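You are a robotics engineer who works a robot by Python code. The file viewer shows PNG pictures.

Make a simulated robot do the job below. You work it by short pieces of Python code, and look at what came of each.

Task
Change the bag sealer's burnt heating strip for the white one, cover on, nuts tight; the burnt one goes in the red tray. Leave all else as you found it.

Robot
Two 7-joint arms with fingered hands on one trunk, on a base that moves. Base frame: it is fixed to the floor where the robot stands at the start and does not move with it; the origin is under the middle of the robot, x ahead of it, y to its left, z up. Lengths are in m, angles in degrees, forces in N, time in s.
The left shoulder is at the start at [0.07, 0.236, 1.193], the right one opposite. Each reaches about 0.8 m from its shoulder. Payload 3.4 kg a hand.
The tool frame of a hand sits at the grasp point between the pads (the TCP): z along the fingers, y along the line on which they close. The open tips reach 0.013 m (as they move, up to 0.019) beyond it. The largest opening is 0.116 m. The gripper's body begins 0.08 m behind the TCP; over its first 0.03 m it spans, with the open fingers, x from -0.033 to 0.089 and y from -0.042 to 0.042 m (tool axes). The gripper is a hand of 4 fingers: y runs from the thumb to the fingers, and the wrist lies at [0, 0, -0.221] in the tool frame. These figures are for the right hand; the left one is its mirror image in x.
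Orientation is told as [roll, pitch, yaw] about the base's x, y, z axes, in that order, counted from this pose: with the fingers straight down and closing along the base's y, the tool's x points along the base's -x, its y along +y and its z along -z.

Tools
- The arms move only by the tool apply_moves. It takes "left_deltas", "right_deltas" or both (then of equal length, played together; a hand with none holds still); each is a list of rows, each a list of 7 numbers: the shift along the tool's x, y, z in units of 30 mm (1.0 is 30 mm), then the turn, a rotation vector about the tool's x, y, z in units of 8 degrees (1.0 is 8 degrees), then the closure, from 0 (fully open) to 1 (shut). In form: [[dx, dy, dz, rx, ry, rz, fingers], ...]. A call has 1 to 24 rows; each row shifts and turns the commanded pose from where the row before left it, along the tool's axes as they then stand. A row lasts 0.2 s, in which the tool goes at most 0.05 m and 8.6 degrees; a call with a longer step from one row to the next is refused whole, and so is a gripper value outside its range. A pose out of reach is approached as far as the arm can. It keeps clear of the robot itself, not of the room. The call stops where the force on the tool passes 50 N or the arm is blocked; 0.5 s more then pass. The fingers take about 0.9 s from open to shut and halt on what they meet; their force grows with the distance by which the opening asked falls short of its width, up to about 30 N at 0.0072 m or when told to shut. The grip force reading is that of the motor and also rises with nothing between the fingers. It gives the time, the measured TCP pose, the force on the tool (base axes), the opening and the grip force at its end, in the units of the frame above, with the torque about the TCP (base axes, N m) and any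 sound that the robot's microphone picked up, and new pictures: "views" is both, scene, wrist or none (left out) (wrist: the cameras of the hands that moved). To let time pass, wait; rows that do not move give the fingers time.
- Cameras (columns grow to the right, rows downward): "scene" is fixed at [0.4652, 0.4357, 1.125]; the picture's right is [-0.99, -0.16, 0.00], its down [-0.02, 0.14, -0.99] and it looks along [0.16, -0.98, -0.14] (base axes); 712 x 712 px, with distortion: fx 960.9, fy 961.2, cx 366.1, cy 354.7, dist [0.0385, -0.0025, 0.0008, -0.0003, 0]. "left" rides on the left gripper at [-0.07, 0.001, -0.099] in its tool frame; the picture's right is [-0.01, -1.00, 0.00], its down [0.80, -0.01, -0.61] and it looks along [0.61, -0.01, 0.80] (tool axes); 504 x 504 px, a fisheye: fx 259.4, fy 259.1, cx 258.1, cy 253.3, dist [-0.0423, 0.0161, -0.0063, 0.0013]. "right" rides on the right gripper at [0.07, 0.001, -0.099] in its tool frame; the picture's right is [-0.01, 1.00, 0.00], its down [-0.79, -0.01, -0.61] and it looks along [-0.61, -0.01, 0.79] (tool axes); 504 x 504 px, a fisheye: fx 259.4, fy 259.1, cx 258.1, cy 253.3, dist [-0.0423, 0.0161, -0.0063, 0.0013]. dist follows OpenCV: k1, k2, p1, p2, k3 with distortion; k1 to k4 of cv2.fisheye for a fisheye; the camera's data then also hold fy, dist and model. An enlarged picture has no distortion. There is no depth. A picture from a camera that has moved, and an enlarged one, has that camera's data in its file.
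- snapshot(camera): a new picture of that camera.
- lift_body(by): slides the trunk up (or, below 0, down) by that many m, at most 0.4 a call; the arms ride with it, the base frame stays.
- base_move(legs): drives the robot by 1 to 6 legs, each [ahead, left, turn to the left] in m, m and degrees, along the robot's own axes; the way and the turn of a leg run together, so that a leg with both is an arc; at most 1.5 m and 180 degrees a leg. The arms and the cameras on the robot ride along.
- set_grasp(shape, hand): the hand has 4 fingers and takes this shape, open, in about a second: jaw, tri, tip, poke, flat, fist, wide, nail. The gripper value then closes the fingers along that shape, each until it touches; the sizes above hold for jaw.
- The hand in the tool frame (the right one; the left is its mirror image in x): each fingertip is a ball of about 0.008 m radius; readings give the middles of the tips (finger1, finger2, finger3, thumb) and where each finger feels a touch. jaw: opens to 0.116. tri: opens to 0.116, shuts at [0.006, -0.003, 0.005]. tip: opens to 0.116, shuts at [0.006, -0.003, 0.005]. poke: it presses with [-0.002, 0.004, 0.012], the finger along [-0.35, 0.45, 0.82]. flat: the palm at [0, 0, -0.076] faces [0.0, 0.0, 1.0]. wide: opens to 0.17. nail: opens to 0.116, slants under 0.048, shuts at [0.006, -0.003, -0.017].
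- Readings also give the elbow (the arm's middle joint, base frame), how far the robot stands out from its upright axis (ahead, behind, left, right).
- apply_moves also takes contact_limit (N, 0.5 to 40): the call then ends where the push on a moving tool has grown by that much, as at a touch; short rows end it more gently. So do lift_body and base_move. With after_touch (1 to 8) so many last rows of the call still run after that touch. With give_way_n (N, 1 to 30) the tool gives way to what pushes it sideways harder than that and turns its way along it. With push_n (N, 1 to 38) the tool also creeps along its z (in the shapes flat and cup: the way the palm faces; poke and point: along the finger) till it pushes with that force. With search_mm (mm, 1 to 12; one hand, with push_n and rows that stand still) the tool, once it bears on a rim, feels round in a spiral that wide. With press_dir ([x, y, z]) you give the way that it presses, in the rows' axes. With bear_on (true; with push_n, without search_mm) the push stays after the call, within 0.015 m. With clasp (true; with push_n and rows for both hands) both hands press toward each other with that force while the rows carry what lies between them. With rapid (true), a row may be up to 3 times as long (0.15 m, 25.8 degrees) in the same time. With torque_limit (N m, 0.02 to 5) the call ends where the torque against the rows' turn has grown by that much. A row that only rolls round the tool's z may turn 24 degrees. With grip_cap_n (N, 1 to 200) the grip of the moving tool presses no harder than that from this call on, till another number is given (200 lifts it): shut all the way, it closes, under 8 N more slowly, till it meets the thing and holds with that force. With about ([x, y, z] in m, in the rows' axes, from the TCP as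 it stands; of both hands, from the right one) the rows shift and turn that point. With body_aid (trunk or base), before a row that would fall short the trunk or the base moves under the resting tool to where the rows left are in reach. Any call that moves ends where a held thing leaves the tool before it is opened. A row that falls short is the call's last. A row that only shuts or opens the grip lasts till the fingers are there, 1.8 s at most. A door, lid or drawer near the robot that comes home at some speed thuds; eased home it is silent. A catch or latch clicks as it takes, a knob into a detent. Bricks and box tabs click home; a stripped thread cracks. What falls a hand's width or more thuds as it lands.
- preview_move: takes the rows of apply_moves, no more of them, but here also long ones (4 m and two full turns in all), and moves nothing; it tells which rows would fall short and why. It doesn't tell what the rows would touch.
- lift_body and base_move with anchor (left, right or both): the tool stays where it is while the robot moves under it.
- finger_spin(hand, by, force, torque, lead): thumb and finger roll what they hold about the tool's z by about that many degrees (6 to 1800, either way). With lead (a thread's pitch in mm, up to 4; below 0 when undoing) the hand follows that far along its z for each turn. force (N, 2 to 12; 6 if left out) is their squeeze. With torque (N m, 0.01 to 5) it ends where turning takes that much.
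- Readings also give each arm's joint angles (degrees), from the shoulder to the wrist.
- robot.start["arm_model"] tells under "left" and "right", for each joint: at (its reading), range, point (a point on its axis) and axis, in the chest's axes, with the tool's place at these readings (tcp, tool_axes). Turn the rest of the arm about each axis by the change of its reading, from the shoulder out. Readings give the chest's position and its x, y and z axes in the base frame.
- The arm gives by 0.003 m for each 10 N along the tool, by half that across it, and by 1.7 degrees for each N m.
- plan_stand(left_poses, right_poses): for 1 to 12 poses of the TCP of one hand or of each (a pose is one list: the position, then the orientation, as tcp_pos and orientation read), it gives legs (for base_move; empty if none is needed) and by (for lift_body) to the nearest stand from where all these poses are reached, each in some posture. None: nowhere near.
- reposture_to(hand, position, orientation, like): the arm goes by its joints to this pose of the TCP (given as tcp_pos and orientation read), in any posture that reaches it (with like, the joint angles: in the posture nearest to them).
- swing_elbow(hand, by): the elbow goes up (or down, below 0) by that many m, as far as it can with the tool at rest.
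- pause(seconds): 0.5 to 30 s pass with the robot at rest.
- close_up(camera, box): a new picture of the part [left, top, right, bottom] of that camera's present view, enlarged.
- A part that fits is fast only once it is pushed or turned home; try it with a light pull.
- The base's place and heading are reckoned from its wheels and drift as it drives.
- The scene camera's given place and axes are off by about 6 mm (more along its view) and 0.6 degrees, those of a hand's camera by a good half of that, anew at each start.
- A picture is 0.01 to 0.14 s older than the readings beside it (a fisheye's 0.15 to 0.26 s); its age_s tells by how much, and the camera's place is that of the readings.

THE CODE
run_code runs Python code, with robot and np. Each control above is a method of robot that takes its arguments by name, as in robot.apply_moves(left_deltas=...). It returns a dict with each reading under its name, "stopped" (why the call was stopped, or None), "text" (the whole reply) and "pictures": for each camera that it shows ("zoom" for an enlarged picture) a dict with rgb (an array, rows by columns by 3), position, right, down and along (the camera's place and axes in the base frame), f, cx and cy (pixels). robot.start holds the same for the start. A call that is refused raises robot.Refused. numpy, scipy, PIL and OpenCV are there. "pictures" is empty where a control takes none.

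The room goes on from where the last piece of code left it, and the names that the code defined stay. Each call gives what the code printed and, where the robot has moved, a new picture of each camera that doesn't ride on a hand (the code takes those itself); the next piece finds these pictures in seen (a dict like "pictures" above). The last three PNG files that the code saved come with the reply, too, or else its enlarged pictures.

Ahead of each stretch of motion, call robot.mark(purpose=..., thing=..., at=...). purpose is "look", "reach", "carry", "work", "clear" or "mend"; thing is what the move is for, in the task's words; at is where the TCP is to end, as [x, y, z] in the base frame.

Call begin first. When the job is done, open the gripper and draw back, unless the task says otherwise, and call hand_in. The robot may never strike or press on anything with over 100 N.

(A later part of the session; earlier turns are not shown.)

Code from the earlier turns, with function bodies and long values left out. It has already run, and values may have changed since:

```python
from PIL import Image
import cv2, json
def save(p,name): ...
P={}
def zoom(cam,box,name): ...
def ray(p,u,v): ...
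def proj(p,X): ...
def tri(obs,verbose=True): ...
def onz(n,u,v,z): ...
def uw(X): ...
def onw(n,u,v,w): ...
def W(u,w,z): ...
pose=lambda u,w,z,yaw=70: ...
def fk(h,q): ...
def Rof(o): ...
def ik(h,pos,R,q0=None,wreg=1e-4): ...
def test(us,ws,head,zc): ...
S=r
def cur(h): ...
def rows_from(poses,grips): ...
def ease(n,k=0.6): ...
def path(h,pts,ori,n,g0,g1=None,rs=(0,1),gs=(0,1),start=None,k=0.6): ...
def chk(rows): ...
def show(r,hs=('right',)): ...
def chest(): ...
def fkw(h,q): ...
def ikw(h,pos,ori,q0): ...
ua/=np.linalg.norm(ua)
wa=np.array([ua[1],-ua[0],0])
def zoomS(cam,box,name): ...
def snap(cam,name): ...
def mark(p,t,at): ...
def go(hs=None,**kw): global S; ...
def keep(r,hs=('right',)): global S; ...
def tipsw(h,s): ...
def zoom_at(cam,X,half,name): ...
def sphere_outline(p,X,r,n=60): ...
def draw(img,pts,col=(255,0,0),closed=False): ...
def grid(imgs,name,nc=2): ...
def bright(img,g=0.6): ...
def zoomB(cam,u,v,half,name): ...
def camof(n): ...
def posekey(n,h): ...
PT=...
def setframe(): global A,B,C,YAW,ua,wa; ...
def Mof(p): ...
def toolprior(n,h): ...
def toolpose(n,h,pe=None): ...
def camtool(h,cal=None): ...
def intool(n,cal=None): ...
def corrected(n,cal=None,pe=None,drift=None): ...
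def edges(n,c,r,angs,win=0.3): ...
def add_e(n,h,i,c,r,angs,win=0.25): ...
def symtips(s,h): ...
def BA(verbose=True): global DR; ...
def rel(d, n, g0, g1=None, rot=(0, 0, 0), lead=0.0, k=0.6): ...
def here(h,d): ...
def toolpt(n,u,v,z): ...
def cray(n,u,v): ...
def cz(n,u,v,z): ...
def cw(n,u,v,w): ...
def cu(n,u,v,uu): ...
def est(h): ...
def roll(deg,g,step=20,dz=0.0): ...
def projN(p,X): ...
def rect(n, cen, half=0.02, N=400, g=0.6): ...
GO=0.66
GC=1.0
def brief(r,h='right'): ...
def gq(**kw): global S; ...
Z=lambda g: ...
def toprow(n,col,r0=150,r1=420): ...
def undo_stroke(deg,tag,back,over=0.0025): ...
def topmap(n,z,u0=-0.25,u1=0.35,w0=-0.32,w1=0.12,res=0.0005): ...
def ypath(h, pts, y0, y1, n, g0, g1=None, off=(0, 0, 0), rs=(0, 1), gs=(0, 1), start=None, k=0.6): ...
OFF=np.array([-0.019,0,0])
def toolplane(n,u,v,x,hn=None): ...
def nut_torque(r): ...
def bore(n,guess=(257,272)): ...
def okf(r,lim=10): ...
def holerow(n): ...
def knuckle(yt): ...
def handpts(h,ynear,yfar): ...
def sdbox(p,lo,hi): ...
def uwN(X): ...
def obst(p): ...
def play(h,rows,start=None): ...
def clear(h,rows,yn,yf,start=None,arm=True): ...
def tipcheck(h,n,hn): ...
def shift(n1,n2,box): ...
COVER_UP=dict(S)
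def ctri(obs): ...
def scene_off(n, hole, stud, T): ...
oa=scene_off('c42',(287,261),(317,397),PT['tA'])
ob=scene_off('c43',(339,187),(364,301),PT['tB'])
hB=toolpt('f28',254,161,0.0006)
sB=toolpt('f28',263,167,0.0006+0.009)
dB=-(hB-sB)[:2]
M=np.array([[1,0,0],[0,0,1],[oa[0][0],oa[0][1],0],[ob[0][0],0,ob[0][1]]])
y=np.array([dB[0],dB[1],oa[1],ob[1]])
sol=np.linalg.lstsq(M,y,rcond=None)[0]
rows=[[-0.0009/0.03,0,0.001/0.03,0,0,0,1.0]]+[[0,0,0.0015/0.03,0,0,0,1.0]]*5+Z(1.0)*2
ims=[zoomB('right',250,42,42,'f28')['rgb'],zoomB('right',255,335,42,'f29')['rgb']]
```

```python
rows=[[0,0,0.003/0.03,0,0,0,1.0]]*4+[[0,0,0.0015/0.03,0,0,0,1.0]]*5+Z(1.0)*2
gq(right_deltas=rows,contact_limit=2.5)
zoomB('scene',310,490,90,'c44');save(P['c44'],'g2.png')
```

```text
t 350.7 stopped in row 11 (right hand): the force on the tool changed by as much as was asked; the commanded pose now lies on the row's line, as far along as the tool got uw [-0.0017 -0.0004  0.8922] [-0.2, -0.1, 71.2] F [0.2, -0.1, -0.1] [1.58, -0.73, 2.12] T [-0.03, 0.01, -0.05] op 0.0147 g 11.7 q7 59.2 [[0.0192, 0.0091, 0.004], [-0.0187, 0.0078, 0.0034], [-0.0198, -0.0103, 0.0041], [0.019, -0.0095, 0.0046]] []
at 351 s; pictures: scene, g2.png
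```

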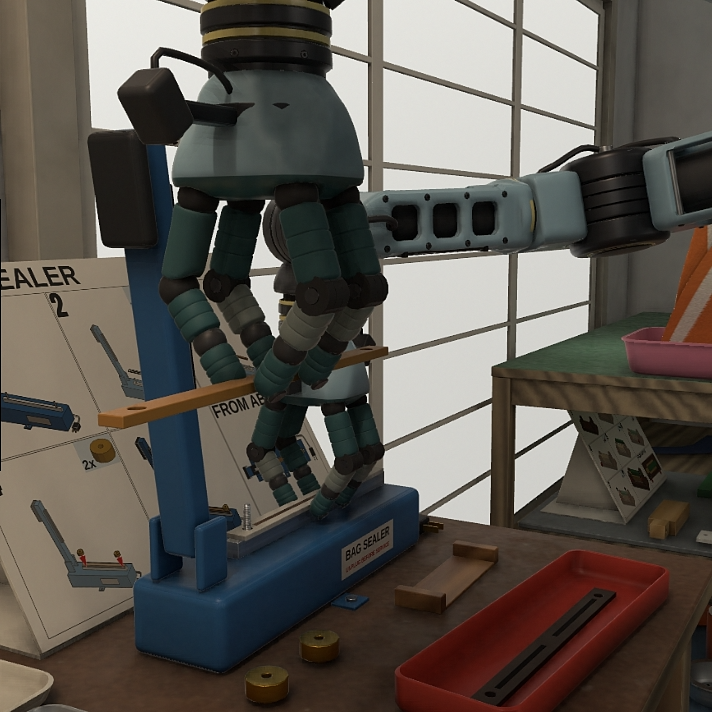

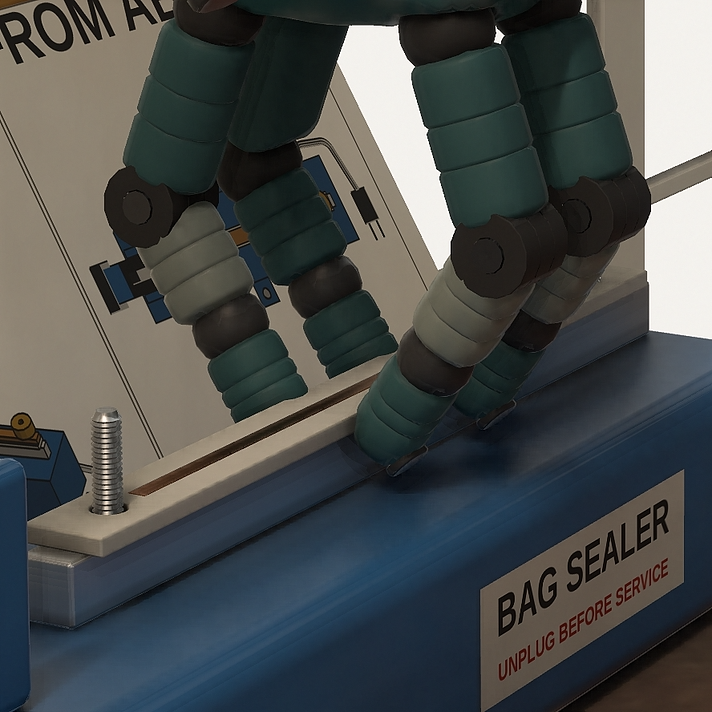

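```python
mark('clear','white strip',W(-0.18,-0.06,0.96))
gq(right_deltas=Z(0.84)+Z(0.75))
zoomB('left',258,42,42,'d19');zoomB('left',256,330,42,'d20');grid([P['d19']['rgb'],P['d20']['rgb']],'g3.png')
cA=toolpt('d19',257,147,0.0045);cB=toolpt('d20',263,341,0.0035);print(cA,cB,np.linalg.norm(cA-cB))
print('at lift',toolpt('d12',255,143,0.004),toolpt('d13',263,334,0.0045),COVER_UP['left_tcp_pos'],COVER_UP['left_orientation'])
Rr=ypath('right',[W(-0.003,0,0.925),W(-0.06,-0.02,0.955),W(-0.18,-0.06,0.96)],71.2,70,12,0.75,0.66,gs=(0.4,1))
inang=np.degrees(np.arctan2(cB[1]-cA[1],cB[0]-cA[0]));print(inang)
midc=(cA+cB)/2
Lr=ypath('left',[W(0.12,-0.15,1.01),W(0.005,-0.06,0.955),W(0,0,0.9225)],70,YAW+inang,18,1.0,off=midc)
LL=Z(1.0)*4+Lr+Z(1.0)*2;RR=Rr+Z(0.66)*12
m=1
for (pl,Rl),(pr,Rr_) in zip(play('left',LL),play('right',RR)):
    Xc=np.array([pl+Rl@[x,0,0.006] for x in np.linspace(-0.11,0.11,23)]);D=obst(uwN(Xc));Hr=handpts('right',0.03,0.03);Xr=pr+Hr[:,:3]@Rr_.T
    dd=(np.linalg.norm(Xc[:,None]-Xr[None],axis=-1)-Hr[:,3]).min();m=min(m,dd,D['lever'].min(),D['ears'].min())
print('cover clearance',m,[uw(p).round(3) for p,R in play('left',LL)][-7:])
pv=robot.preview_move(left_deltas=LL,right_deltas=RR)['text'];print(pv)
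```

```text
t 351.7 None uw [-0.0016 -0.0003  0.8923] [-0.2, -0.1, 71.2] F [-0.2, -0.6, 0.2] [0.07, 0.17, 0.1] T [0.0, 0.0, 0.02] op 0.029 g 0.1 q7 59.2 None []
[-0.0955  0.0005  0.0045] [ 0.0947 -0.0008  0.0035] 0.19015747856186033
at lift [-0.0956  0.0007  0.004 ] [ 0.0947 -0.0008  0.0045] [0.6309, -0.3343, 0.925] [-0.1, -0.3, 70.0]
-0.3828081306364853
cover clearance 0.03826477834192991 [array([ 0.004, -0.058,  0.957]), array([-0.001, -0.042,  0.948]), array([-0.002, -0.025,  0.939]), array([-0.001, -0.011,  0.932]), array([-0.   , -0.   ,  0.926]), array([-0.   , -0.   ,  0.926]), array([-0.   , -0.   ,  0.926])]
every row is in reach
left fingertips at the last pose, as now bent (base frame): [[0.625, -0.312, 0.922], [0.612, -0.348, 0.922], [0.635, -0.356, 0.922], [0.648, -0.321, 0.922]]
right fingertips at the last pose, as now bent (base frame): [[0.484, -0.495, 0.955], [0.498, -0.459, 0.955], [0.54, -0.475, 0.956], [0.526, -0.51, 0.955]]
at 352 s; pictures: scene, g3.png
```

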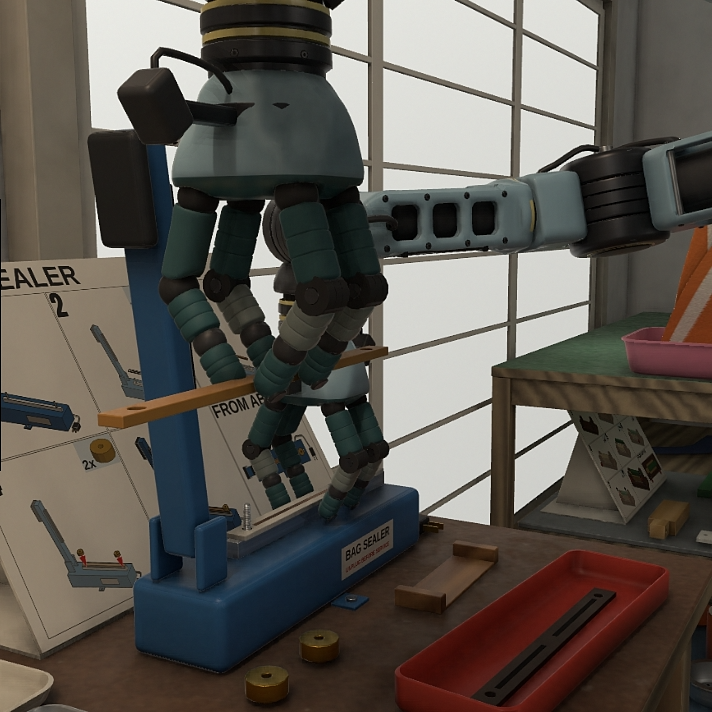

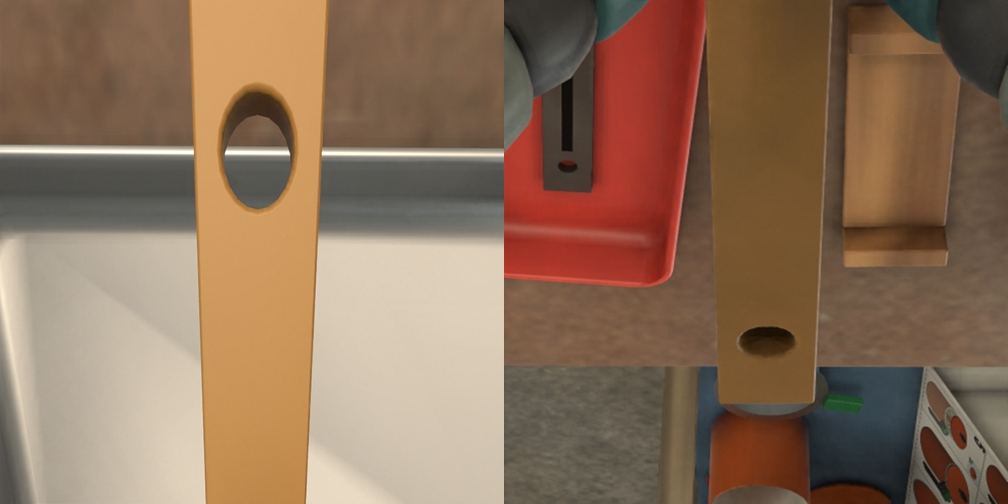

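```python
mark('carry','cover',W(0,0,0.9015))
go(left_deltas=LL,right_deltas=RR)
def lookcover():
    ims=[zoomB('left',258,42,42,'d21')['rgb'],zoomB('left',256,330,42,'d22')['rgb']]
    grid(ims,'g.png',2);zoomB('scene',250,500,30,'c45');zoomB('scene',368,455,30,'c46');grid([bright(P['c45']['rgb']),bright(P['c46']['rgb'])],'g2.png')
lookcover()
```

```text
t 357.3 stopped None
left [0.6296, -0.3356, 0.9272] [0.0, -0.1, 70.0] uw [-0.0009 -0.0001  0.9272] F [0.6, -0.4, 0.4] T [0.0, 0.02, 0.02] open 0.0105 grip 9.7
  tips [[-0.0192, 0.0125, 0.004], [0.0185, 0.012, 0.0036], [0.0193, -0.0123, 0.004], [-0.0183, -0.0119, 0.0041]] q [88.6, 2.7, -96.7, 65.7, -88.6, 83.2, 62.9] elbow [ 0.2572 -0.1653  1.1819]
right [0.513, -0.4833, 0.9614] [-0.2, -0.2, 70.3] uw [-0.1792 -0.0602  0.9614] F [0.4, -0.7, 0.2] T [0.02, 0.01, 0.0] open 0.0391 grip 0.0
  tips [[0.0193, 0.0274, 0.0053], [-0.0187, 0.0282, 0.0049], [-0.0194, -0.028, 0.0047], [0.0188, -0.028, 0.0046]] q [78.5, 55.3, -78.5, 110.2, -95.7, 93.8, 53.9] elbow [-0.4094 -0.2659  1.1646]
  | left_mean force: [0.17, -0.2, -0.47]
  | left_touch: [[-0.0184, 0.0065, 0.004], [0.0192, 0.0059, 0.004], [0.0188, -0.0074, 0.0038], [-0.019, -0.0066, 0.0042]]
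  | right_mean force: [-0.14, -0.15, 0.13]
  | left joints allow a turn about the tool's z of: [230.0, -110.0]
  | right joints allow a turn about the tool's z of: [120.0, -220.0]
at 357 s; pictures: scene, g.png, g2.png
```

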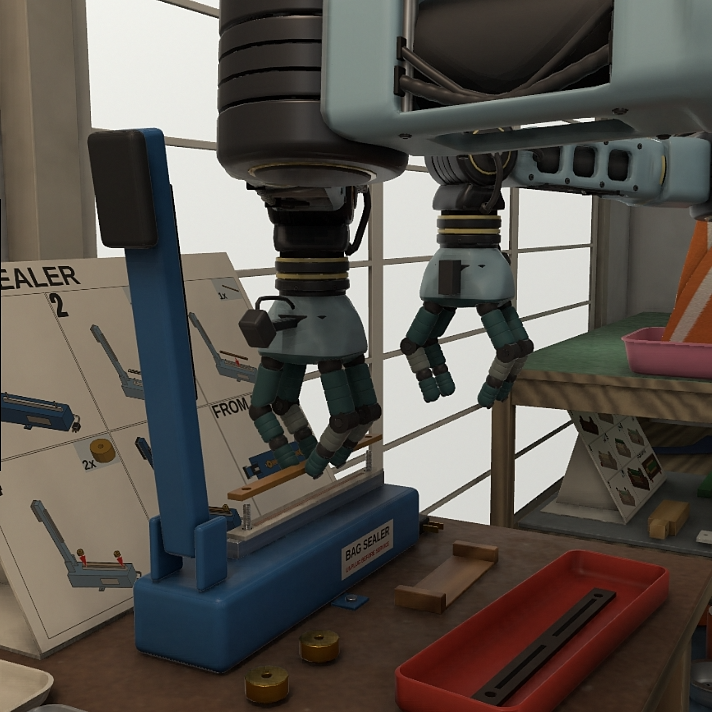

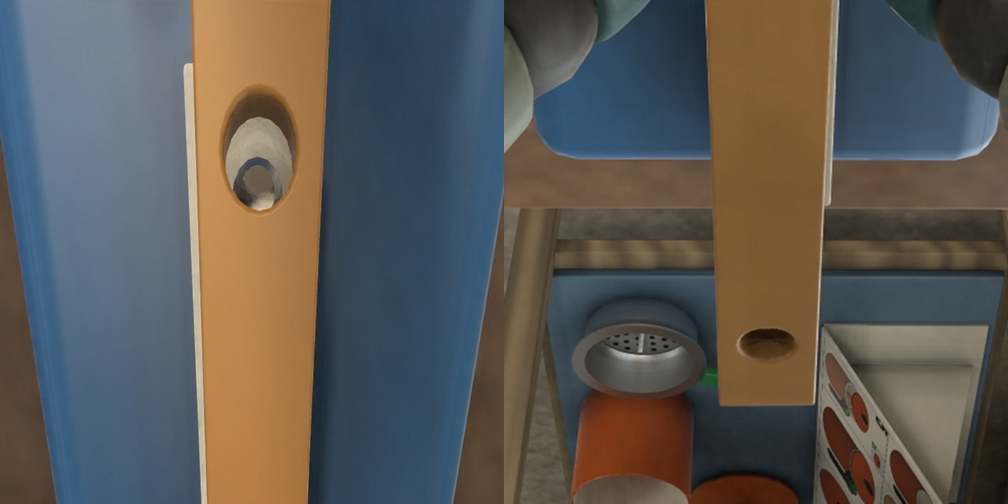

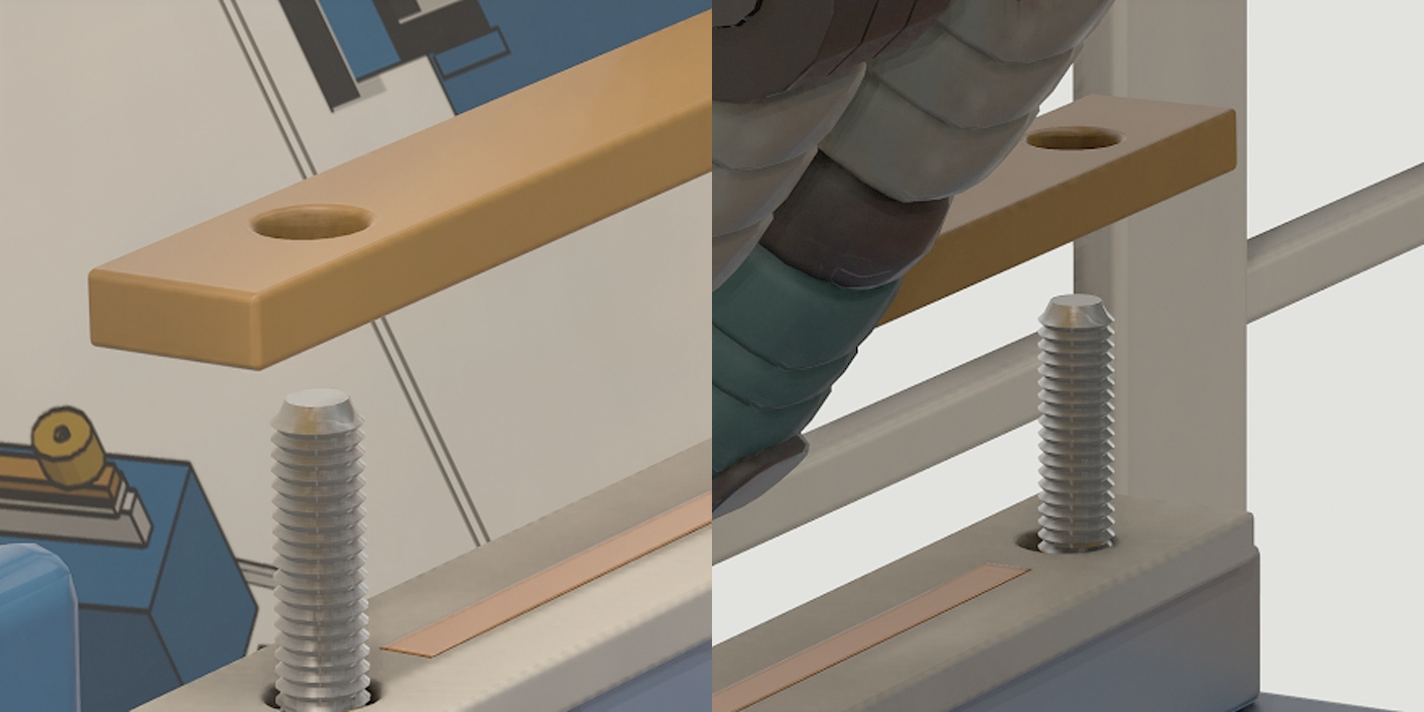

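```python
oa=scene_off('c45',(313,221),(317,397),PT['tA']);ob=scene_off('c46',(363,138),(364,301),PT['tB']);print(oa,ob)
cA=toolpt('d21',259,149,0.0045);sA=toolpt('d21',259,181,0.0045+oa[2]);dA=-(cA-sA)[:2];print('hole-stud A (u,w)',dA)
M=np.array([[1,0,0],[0,1,0],[oa[0][0],oa[0][1],0],[ob[0][0],0,ob[0][1]]]);y=np.array([dA[0],dA[1],oa[1],ob[1]])
sol=np.linalg.lstsq(M,y,rcond=None)[0];print('du,dwA,dwB',sol,M@sol-y)
if np.abs(sol).max()<0.0008:
    rows=[[0,0,0.002/0.03,0,0,0,1.0]]*2+[[0,0,0.0015/0.03,0,0,0,1.0]]*6+Z(1.0)*2
    gq(left_deltas=rows,contact_limit=1.5);lookcover()
```

```text
(array([0.5856, 0.8106]), np.float64(4.777399980205119e-05), np.float64(0.011352723167117218)) (array([0.4756, 0.8797]), np.float64(7.511999918186459e-05), np.float64(0.012864418002611955))
hole-stud A (u,w) [-0.0011 -0.0001]
du,dwA,dwB [-0.0008  0.0002  0.0005] [ 0.0002  0.0003 -0.0004 -0.    ]
at 357 s; pictures: none, as the robot has not moved
```

```python
rows=[[-0.0005/0.03,0.0002/0.03,0.002/0.03,0,0,0,1.0],[0,0,0.002/0.03,0,0,0,1.0]]+[[0,0,0.0015/0.03,0,0,0,1.0]]*6+Z(1.0)*2
gq(left_deltas=rows,contact_limit=1.5);lookcover()
```

```text
t 359.5 None uw [ 0.0003 -0.0004  0.9153] [0.0, -0.1, 70.0] F [-0.5, -0.9, -0.1] [0.19, -0.39, -0.43] T [0.0, 0.03, -0.01] op 0.0105 g 9.7 q7 62.8 [[-0.0196, 0.006, 0.0044], [0.0194, 0.0063, 0.0036], [0.0184, -0.0076, 0.0036], [-0.0187, -0.0062, 0.0047]] []
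at 360 s; pictures: scene, g.png, g2.png
```

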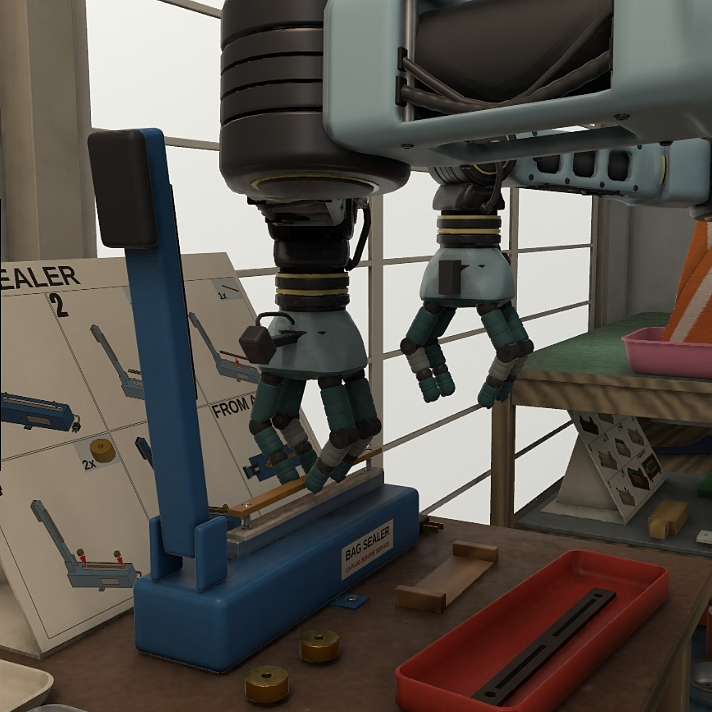

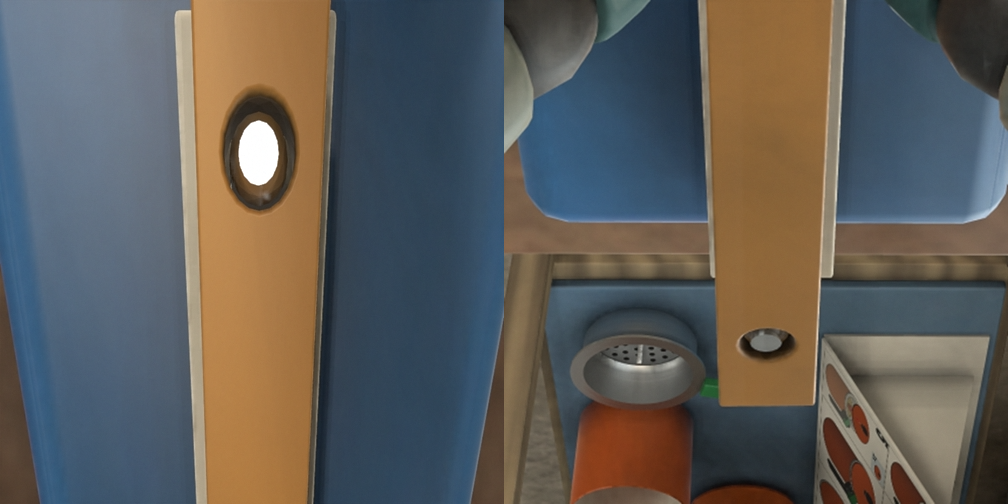

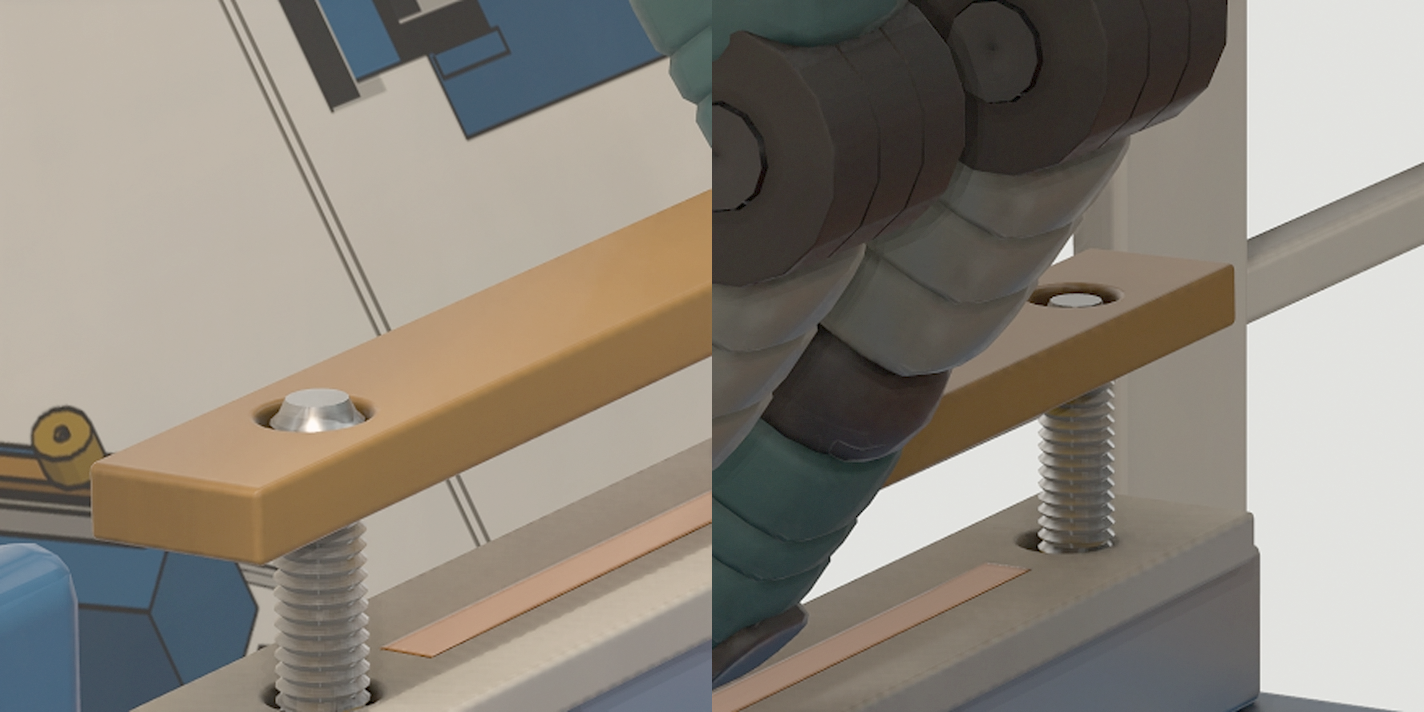

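```python
rows=[[0,0,0.003/0.03,0,0,0,1.0]]*3+[[0,0,0.0015/0.03,0,0,0,1.0]]*4
gq(left_deltas=rows,contact_limit=2.0)
if S['left_tcp_pos'][2]<0.905:
    mark('clear','cover',W(0.30,-0.15,1.07))
    gq(left_deltas=Z(0.85)+Z(0.76))
zoomB('scene',310,490,90,'c47');save(P['c47'],'g2.png')
```

```text
t 361.4 stopped in row 7 (left hand): the force on the tool changed by as much as was asked; the commanded pose now lies on the row's line, as far along as the tool got uw [ 0.0016 -0.      0.9032] [0.0, -0.1, 70.0] F [-0.1, -1.4, -0.1] None T [0.0, -0.04, -0.02] op 0.0105 g 9.9 q7 62.5 [[-0.0191, 0.0049, 0.0051], [0.0188, 0.0066, 0.0042], [0.0195, -0.0065, 0.0039], [-0.0192, -0.007, 0.0038]] []
t 362.8 None uw [0.0016 0.0003 0.9028] [0.0, -0.1, 70.0] F [0.2, -0.2, -0.3] [-0.32, -0.41, -0.12] T [0.0, 0.0, 0.03] op 0.0291 g 0.0 q7 62.5 None []
at 363 s; pictures: scene, g2.png
```

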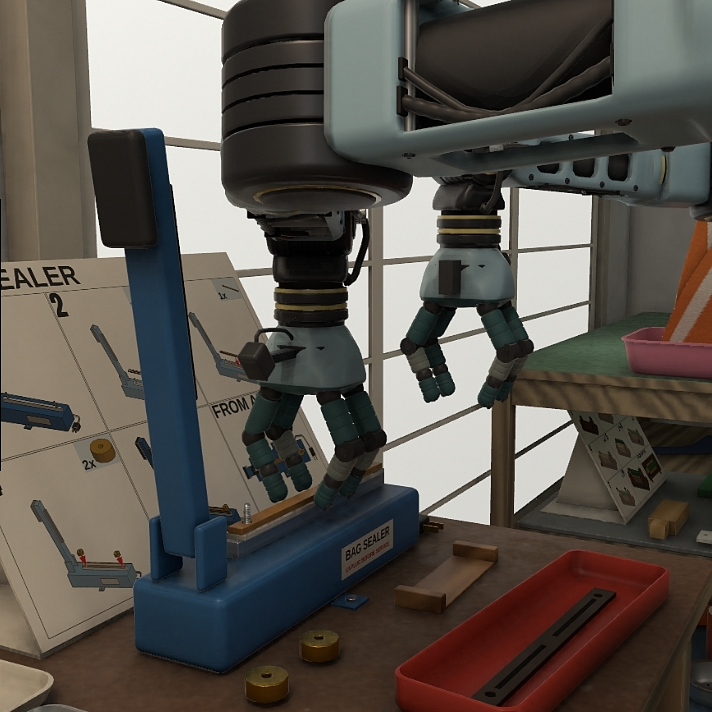

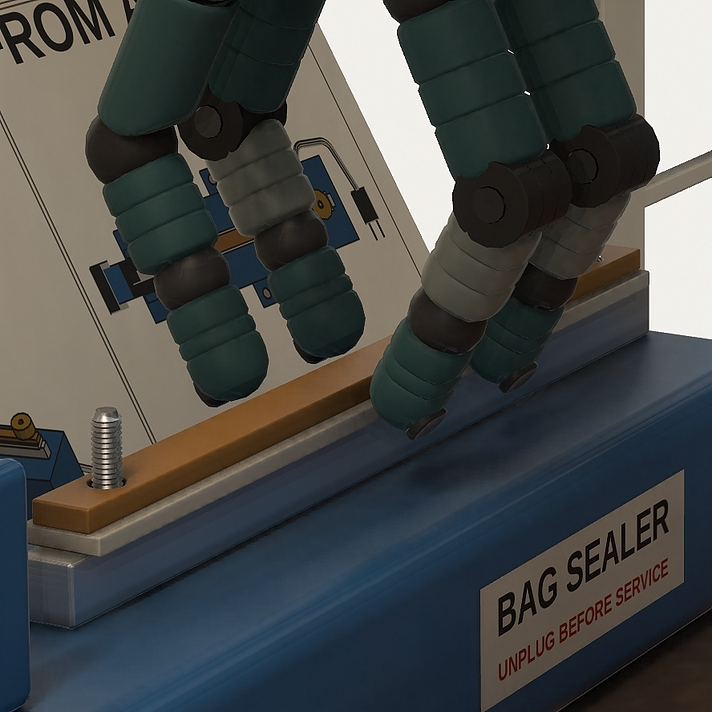

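```python
zoomB('scene',295,665,45,'c48')
def nutz(n,u,v,z): return cz(n,u,v,z)
NA,_=ctri([('b30',259,285),('scene1',267,673)]);print('parked A',uw(NA),_)
NA=cz('b30',259,285,0.8358);NB=cz('b24',256,270,0.8358);print(uw(NA),uw(NB))
Lr=ypath('left',[W(0.002,0,0.93),W(0.02,-0.08,0.98),W(0.15,-0.17,1.04),W(0.32,-0.15,1.07)],70,70,18,0.76,0.0,gs=(0.35,1))
tA=NA.copy();tA[2]=0.858
Rr=ypath('right',[W(0.0,-0.10,0.945),W(0.14,-0.09,0.92),np.r_[NA[:2],0.885],tA],70.3,-5,16,0.66,off=OFF,rs=(0,0.7))
LL=Lr+Z(0.0)*6;RR=Z(0.66)*7+Rr+Z(0.66)
print(chk(Lr),clear('left',Lr,0.045,0.045));print(chk(Rr),clear('right',Rr,0.028,0.028))
m=1
for (pl,Rl),(pr,Rr_) in zip(play('left',LL),play('right',RR)):
    Hl=handpts('left',0.066,0.066);Xl=pl+Hl[:,:3]@Rl.T;Hr=handpts('right',0.03,0.03);Xr=pr+Hr[:,:3]@Rr_.T
    m=min(m,(np.linalg.norm(Xl[:,None]-Xr[None],axis=-1)-Hr[:,3]-Hl[:,3][:,None]).min())
print('hands',m)
pv=robot.preview_move(left_deltas=LL,right_deltas=RR)['text'];print(pv)
```

```text
parked A [ 0.1864 -0.0798  0.8366] [0.3 0.3]
[ 0.1865 -0.0795  0.8358] [ 0.124  -0.0797  0.8358]
(18, np.float64(0.036406028984706615), np.float64(0.0066753684140556605)) {'lever': (0.0484, 2), 'ears': (0.0922, 0), 'body': (0.0136, 0), 'tray': (0.1203, 0), 'white': (0.0662, 0), 'parkB': (0.1021, 0), 'studs': (0.0707, 4), 'other': (0.0708, 4)}
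(16, np.float64(0.03542643135739446), np.float64(8.705076028601013)) {'lever': (0.0242, 15), 'ears': (0.0285, 16), 'body': (0.0237, 16), 'tray': (0.0311, 16), 'white': (0.0777, 16), 'parkB': (0.0191, 16), 'studs': (0.056, 3), 'other': (0.0057, 7)}
hands 0.049229045403487354
every row is in reach
left fingertips at the last pose, as now bent (base frame): [[0.582, 0.042, 1.065], [0.569, 0.006, 1.065], [0.609, -0.008, 1.065], [0.623, 0.027, 1.065]]
right fingertips at the last pose, as now bent (base frame): [[0.582, -0.101, 0.853], [0.62, -0.104, 0.853], [0.615, -0.16, 0.853], [0.577, -0.157, 0.853]]
at 363 s; pictures: scene, 435_zoom.png
```

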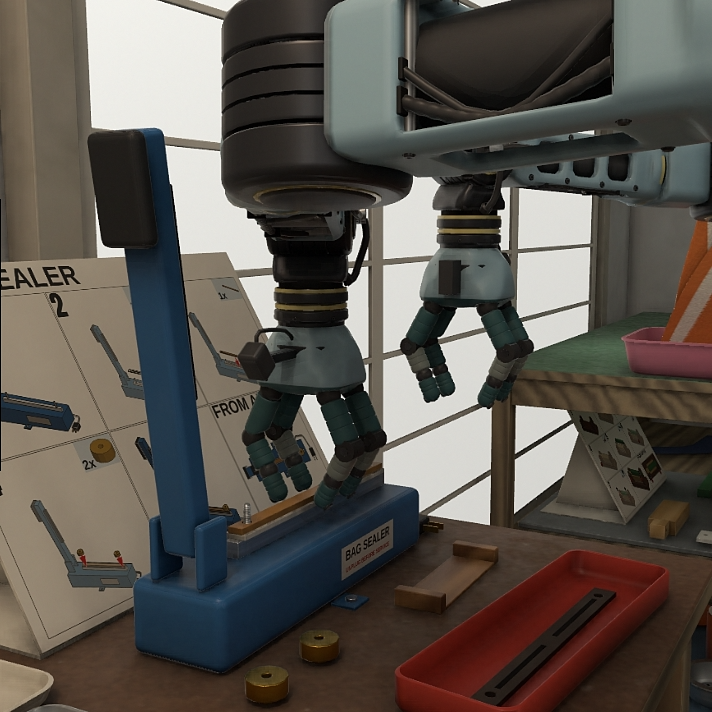

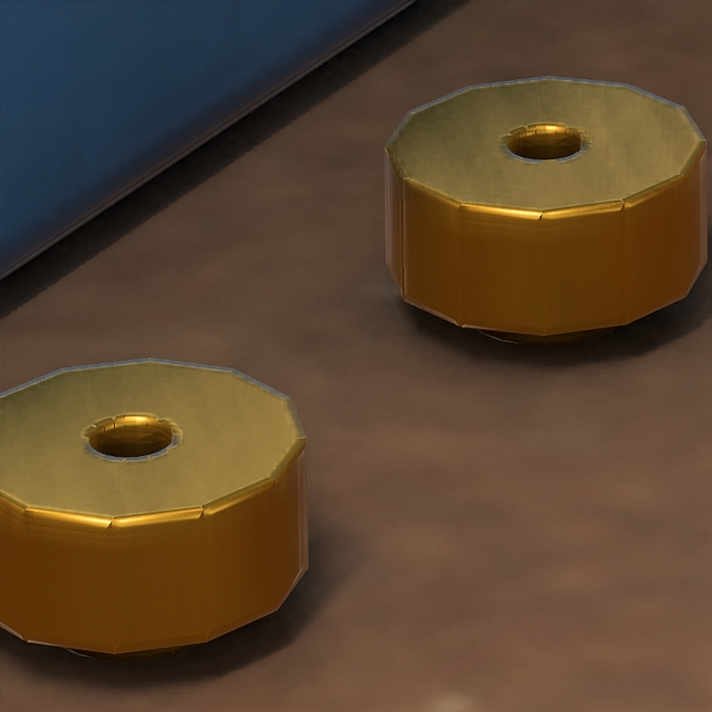

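```python
Rr=ypath('right',[W(0.0,-0.10,0.945),W(0.14,-0.09,0.92),np.r_[NA[:2],0.885],tA],70.3,-5,16,0.66,off=OFF,rs=(0,0.75))
RR=Z(0.66)*6+Rr+Z(0.66)*2;print(chk(RR))
pv=robot.preview_move(left_deltas=LL,right_deltas=RR)['text'];print(pv[:200])
if 'short' not in pv:
    mark('reach','near nut',np.r_[NA[:2],0.837]-Rof([0,0,-5])@OFF)
    go(left_deltas=LL,right_deltas=RR)
    zoomS('right',[190,170,310,290],'b31')
```

```text
(24, np.float64(0.03516438070135502), np.float64(8.124500468051147))
every row is in reach
left fingertips at the last pose, as now bent (base frame): [[0.582, 0.042, 1.065], [0.569, 0.006, 1.065], [0.609, -0.008, 1.065], [0.623, 0.027, 1.065]]
right fingertips at the 
t 368.8 stopped None
left [0.5969, 0.0169, 1.0702] [0.0, 0.0, 70.0] uw [ 0.3201 -0.1495  1.0702] F [0.1, 0.5, -0.1] T [0.04, 0.01, -0.01] open 0.1154 grip 0.1
  tips [[-0.0197, 0.0652, 0.0053], [0.0196, 0.0663, 0.0048], [0.019, -0.0652, 0.0048], [-0.0188, -0.0656, 0.005]] q [99.9, 77.4, -80.2, 127.9, -76.2, 103.8, 52.4] elbow [ 0.5328 -0.3512  1.2148]
right [0.5994, -0.1308, 0.8597] [-0.2, 0.0, -4.9] uw [ 0.1818 -0.0975  0.8597] F [-0.3, 0.0, 0.8] T [-0.02, -0.05, -0.01] open 0.0392 grip 0.0
  tips [[0.0193, 0.0274, 0.0053], [-0.0187, 0.0282, 0.0049], [-0.0194, -0.028, 0.0047], [0.0188, -0.028, 0.0046]] q [70.1, -13.5, -88.2, 63.1, -110.4, 87.0, 151.9] elbow [-0.1073 -0.1988  1.1059]
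  | left_mean force: [0.0, -0.26, 0.17]
  | right_mean force: [0.12, 0.11, 0.02]
  | left joints allow a turn about the tool's z of: [220.0, -120.0]
  | right joints allow a turn about the tool's z of: [20.0, -320.0]
at 369 s; pictures: scene, b31.png
```

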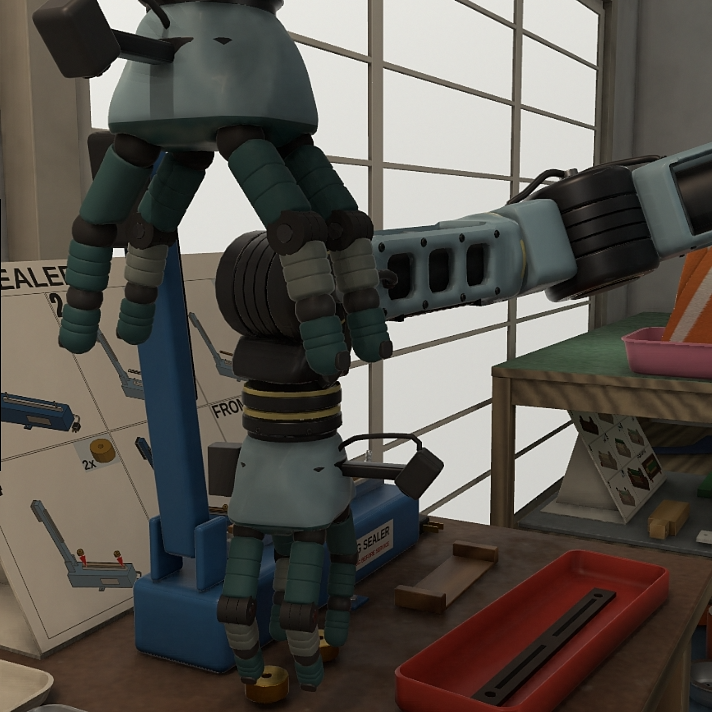

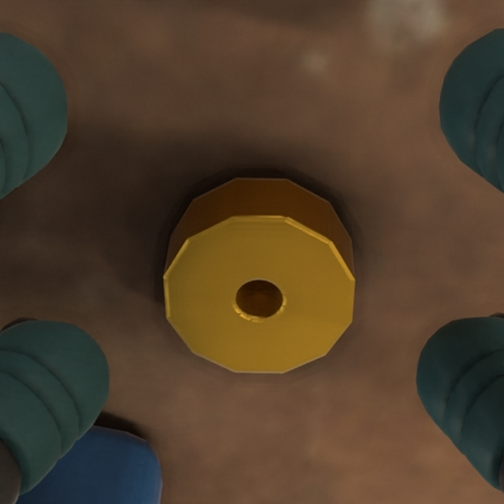

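```python
def nutfix(n,l,r,c,width):
    z=0.02
    for _ in range(8):
        wd=np.linalg.norm(toolpt(n,*l,z)-toolpt(n,*r,z));z=(z+0.0955)*width/wd-0.0955
    return toolpt(n,*c,z)
print('b30',nutfix('b30',(148,284),(370,286),(259,285),0.02705),'b24',nutfix('b24',(145.5,270),(367,270),(256,270),0.02705))
nb=nutfix('b31',(165,298),(355,298),(259,299),0.02705);tp,R=toolpose('b31','right');print(nb,R.T@(np.r_[NA[:2],0.8362]-tp))
zz=0.0228;nb=toolpt('b31',259,299,zz);print(nb)
gq(right_deltas=rel([nb[0]+0.019,nb[1],zz-0.001],5,GO,lead=0.4)+Z(GO),contact_limit=2.5)
zoomS('right',[190,200,310,320],'b32')
```

```text
b30 [-0.0183  0.0001 -0.0032] b24 [-0.017  -0.0003 -0.0019]
[-0.0181 -0.0006  0.0216] [-0.0185 -0.0008  0.0225]
[-0.0189 -0.0007  0.0228]
t 370.3 None uw [ 0.1811 -0.0974  0.8364] [-0.2, 0.0, -4.9] F [-0.5, 0.3, -0.1] None T [0.04, 0.02, 0.02] op 0.0392 g 0.1 q7 150.9 None []
at 370 s; pictures: scene, b32.png
```

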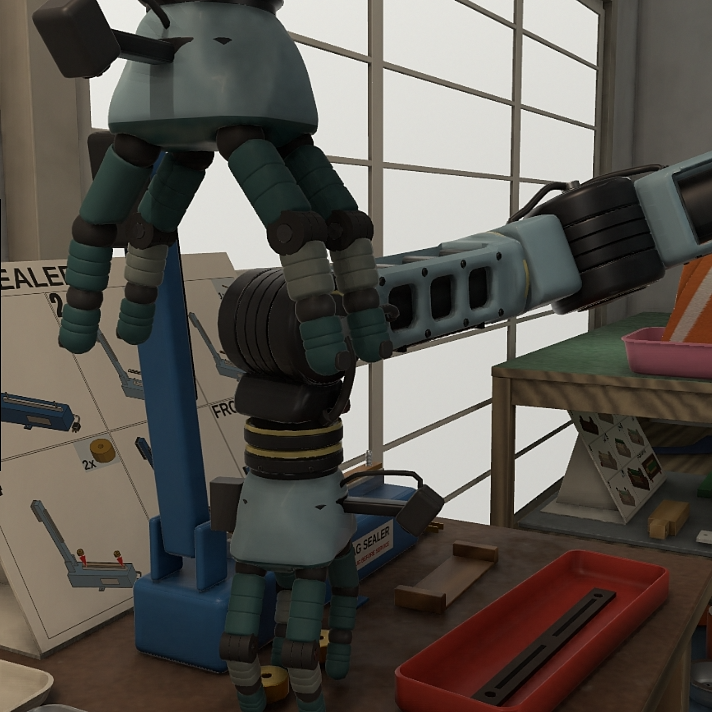

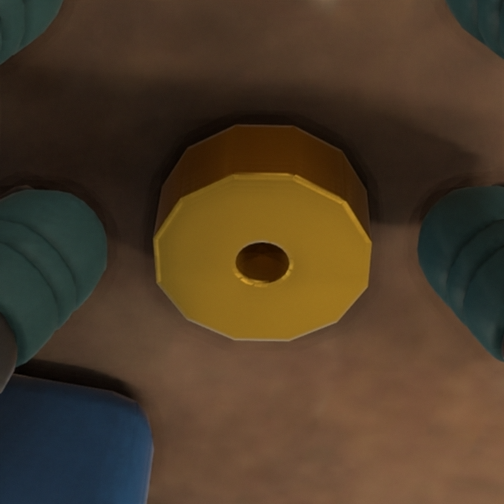

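```python
nb=toolpt('b32',262,263,0.0003);print(nb)
gq(right_deltas=rel([nb[0]+0.019,nb[1],0],2,GO,0.7)+Z(GC),grip_cap_n=15)
zoomB('right',250,260,60,'b33');print(bore('b33'))
t=S.get('right_touch')
if t and t[1] is not None and t[2] is not None:
    rows=ypath('right',[np.r_[NA[:2],0.875],W(0.17,-0.094,0.915),W(0.125,-0.092,0.935),W(0.098,-0.05,0.942),W(0.0952,0,0.933)],-4.9,133,21,GC,off=OFF,rs=(0.3,1.0))+Z(GC)*2
    print(chk(rows),clear('right',rows,0.004,0.02))
```

```text
[-0.0177  0.0004  0.0003]
t 375.8 None uw [ 0.1802 -0.0985  0.8354] [-0.2, 0.0, -4.9] F [-0.1, 0.0, -0.2] None T [-0.01, -0.01, 0.01] op 0.0081 g 14.8 q7 151.1 [None, [-0.0181, 0.0142, 0.0038], [-0.0198, -0.0114, 0.0031], None] []
[266.5 279.5]
(23, np.float64(0.01913047851009608), np.float64(12.18943027832568)) {'lever': (0.0127, 23), 'ears': (0.0185, 0), 'body': (0.0153, 0), 'tray': (0.022, 0), 'white': (0.0755, 0), 'parkB': (0.0117, 0), 'studs': (0.0136, 20), 'other': (0.0487, 7)}
at 376 s; pictures: scene, 449_zoom.png
```

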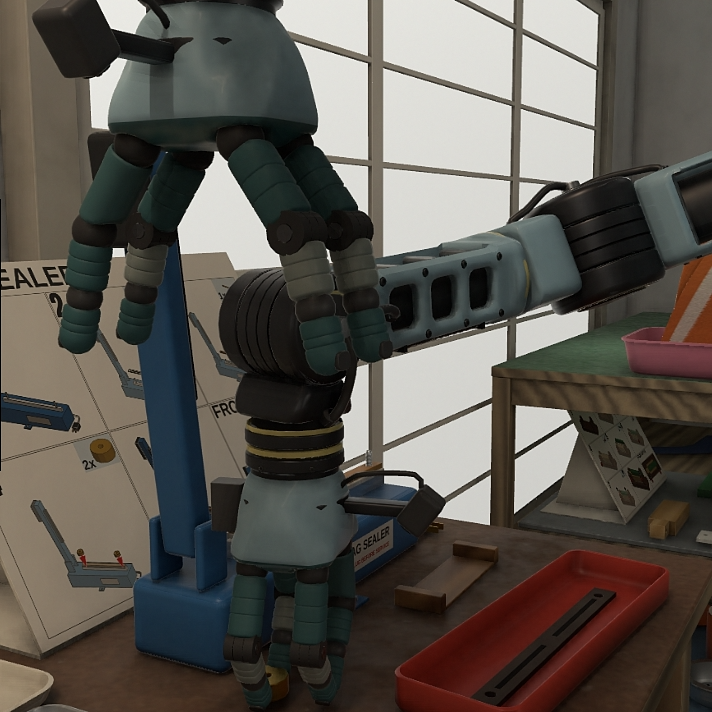

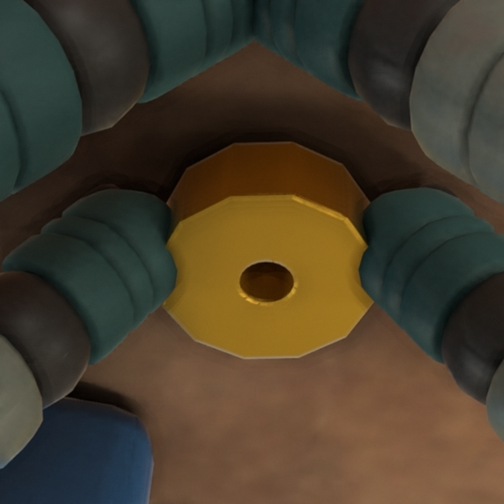

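```python
NO=toolpt('b33',266.5,282,0.0);print(NO)
rows=ypath('right',[np.r_[NA[:2],0.875],W(0.17,-0.094,0.915),W(0.125,-0.092,0.935),W(0.098,-0.05,0.942),W(0.0952,0,0.932)],-4.9,133,21,GC,off=NO,rs=(0.3,1.0))+Z(GC)*2
mark('carry','near nut',W(0.0952,0,0.916)-Rof([0,0,133])@NO)
gq(right_deltas=rows,rapid=True)
zoomB('right',250,245,60,'b34');zoomB('scene',247,495,30,'c49');save(P['b34'],'g.png');Image.fromarray(bright(P['c49']['rgb'])).save('g2.png')
```

```text
[-0.0206  0.0009  0.    ]
t 383.3 None uw [0.0868 0.0192 0.9321] [-0.3, -0.2, 133.0] F [0.1, -0.3, -0.6] [0.56, 0.02, -0.59] T [-0.01, 0.01, 0.06] op 0.0081 g 15.1 q7 -5.0 [None, [-0.0176, 0.0135, 0.0042], [-0.0188, -0.012, 0.0041], None] []
at 384 s; pictures: scene, g.png, g2.png
```

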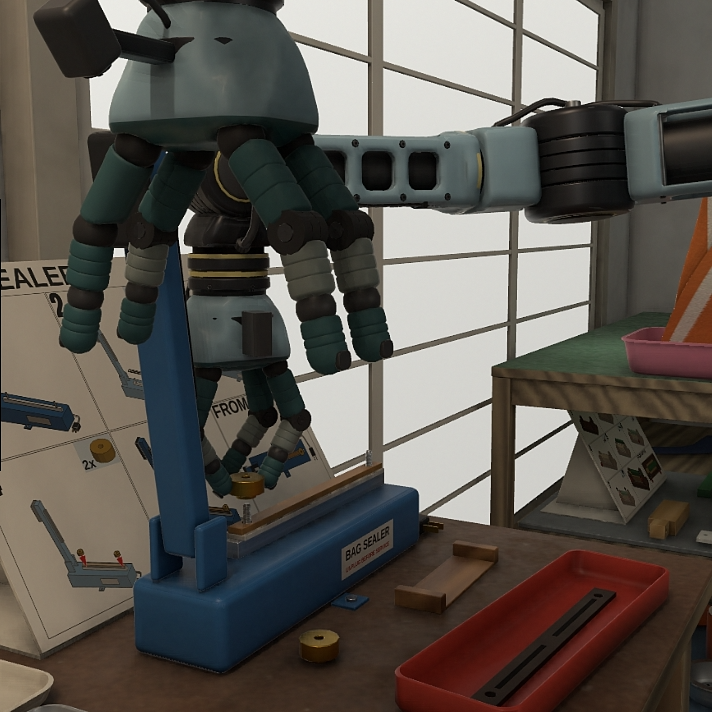

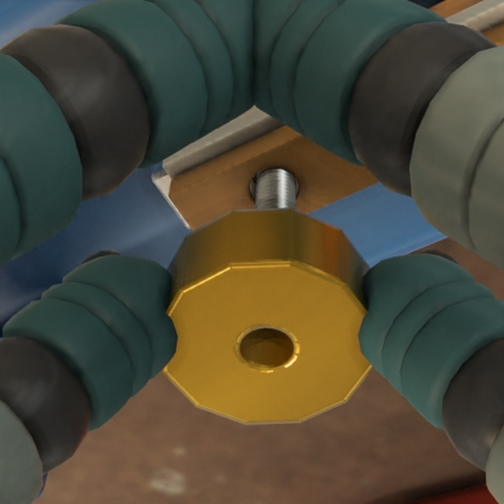

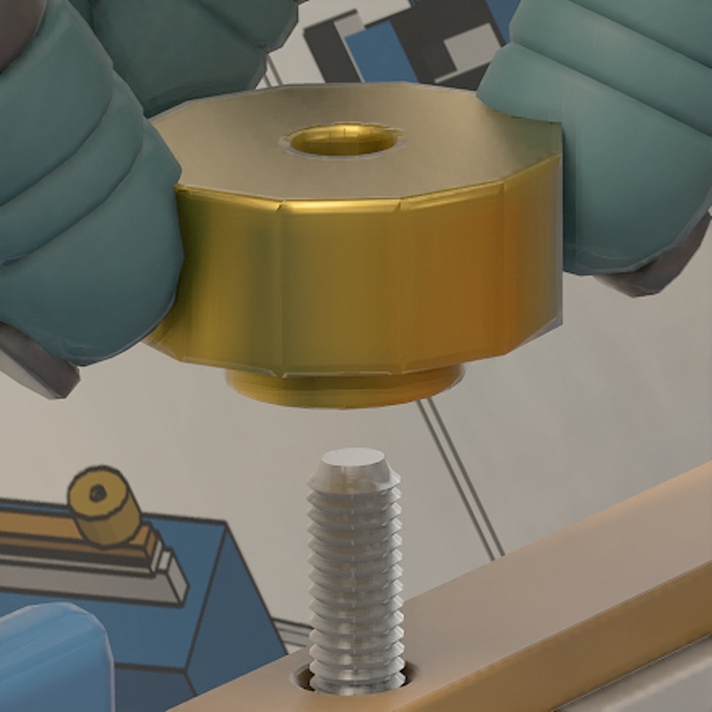

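```python
o=scene_off('c49',(343,140),(353,457),PT['tA']);print(o, scene_off('c49',(345,377),(353,457),PT['tA']))
nt=toolpt('b34',267,348,0.0);st=toolpt('b34',276,187,o[2]+0.014);print(nt,st)
tp,R=toolpose('b34','right');dh=R@np.r_[(nt-st)[:2],0];print('nut-stud hand cam (u,w)',dh@ua,dh@wa,'-> scene value',o[0]@[dh@ua,dh@wa])
im=bright(P['b34']['rgb']).copy();it=intool('b34')
for z,r in ((0,0.0035),(0,0.014)): draw(im,[proj(it,nt+[r*np.cos(a),r*np.sin(a),z]) for a in np.linspace(0,6.3,40)])
for z,r in ((0,0.003),(0,0.004),(-0.005,0.003)): draw(im,[proj(it,st+[r*np.cos(a),r*np.sin(a),z]) for a in np.linspace(0,6.3,40)],(0,255,0))
Image.fromarray(cv2.resize(im[130:440,130:440],(930,930),interpolation=cv2.INTER_CUBIC)).save('g.png')
```

```text
(array([0.5856, 0.8106]), np.float64(0.0002588191741831846), np.float64(0.020417626201643113)) (array([0.5856, 0.8106]), np.float64(0.0004052822215131643), np.float64(0.00518110991017684))
[-0.0207  0.0009  0.    ] [-0.0184  0.0016  0.0344]
nut-stud hand cam (u,w) 0.001693795628615913 -0.0017208763862162795 -> scene value -0.0004029648190971124
at 384 s; pictures: g.png
```

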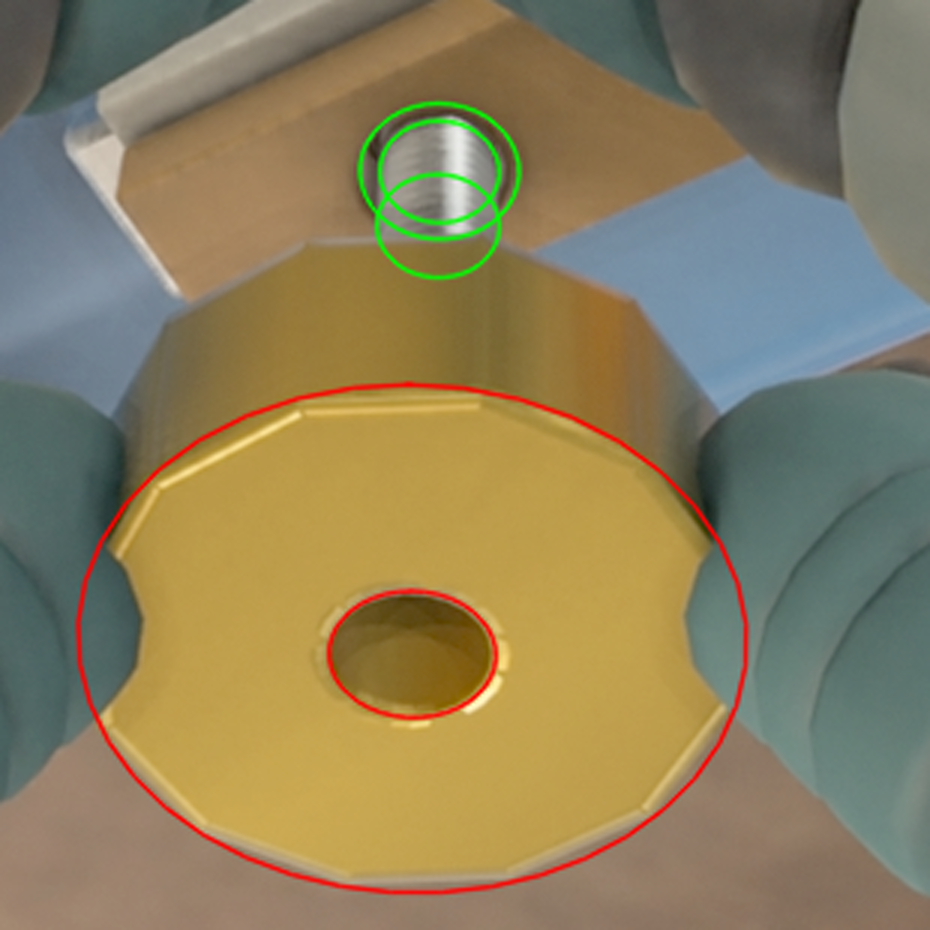

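```python
rows=[[0.0006/0.03,0.00045/0.03,0.0015/0.03,0,0,0,GC]]*2+[[0,0,0.0015/0.03,0,0,0,GC]]*10
gq(right_deltas=rows,contact_limit=2.5)
zoomB('right',250,245,60,'b35');zoomB('scene',247,505,30,'c50');save(P['b35'],'g.png');Image.fromarray(bright(P['c50']['rgb'])).save('g2.png')
```

```text
t 388.7 stopped in row 12 (right hand): the force on the tool changed by as much as was asked; the commanded pose now lies on the row's line, as far along as the tool got uw [0.0854 0.019  0.917 ] [-0.3, -0.2, 132.8] F [2.0, -0.5, 0.1] None T [-0.01, 0.0, -0.07] op 0.008 g 14.8 q7 -5.1 [None, [-0.018, 0.0142, 0.0039], [-0.0198, -0.0126, 0.0038], None] []
at 389 s; pictures: scene, g.png, g2.png
```

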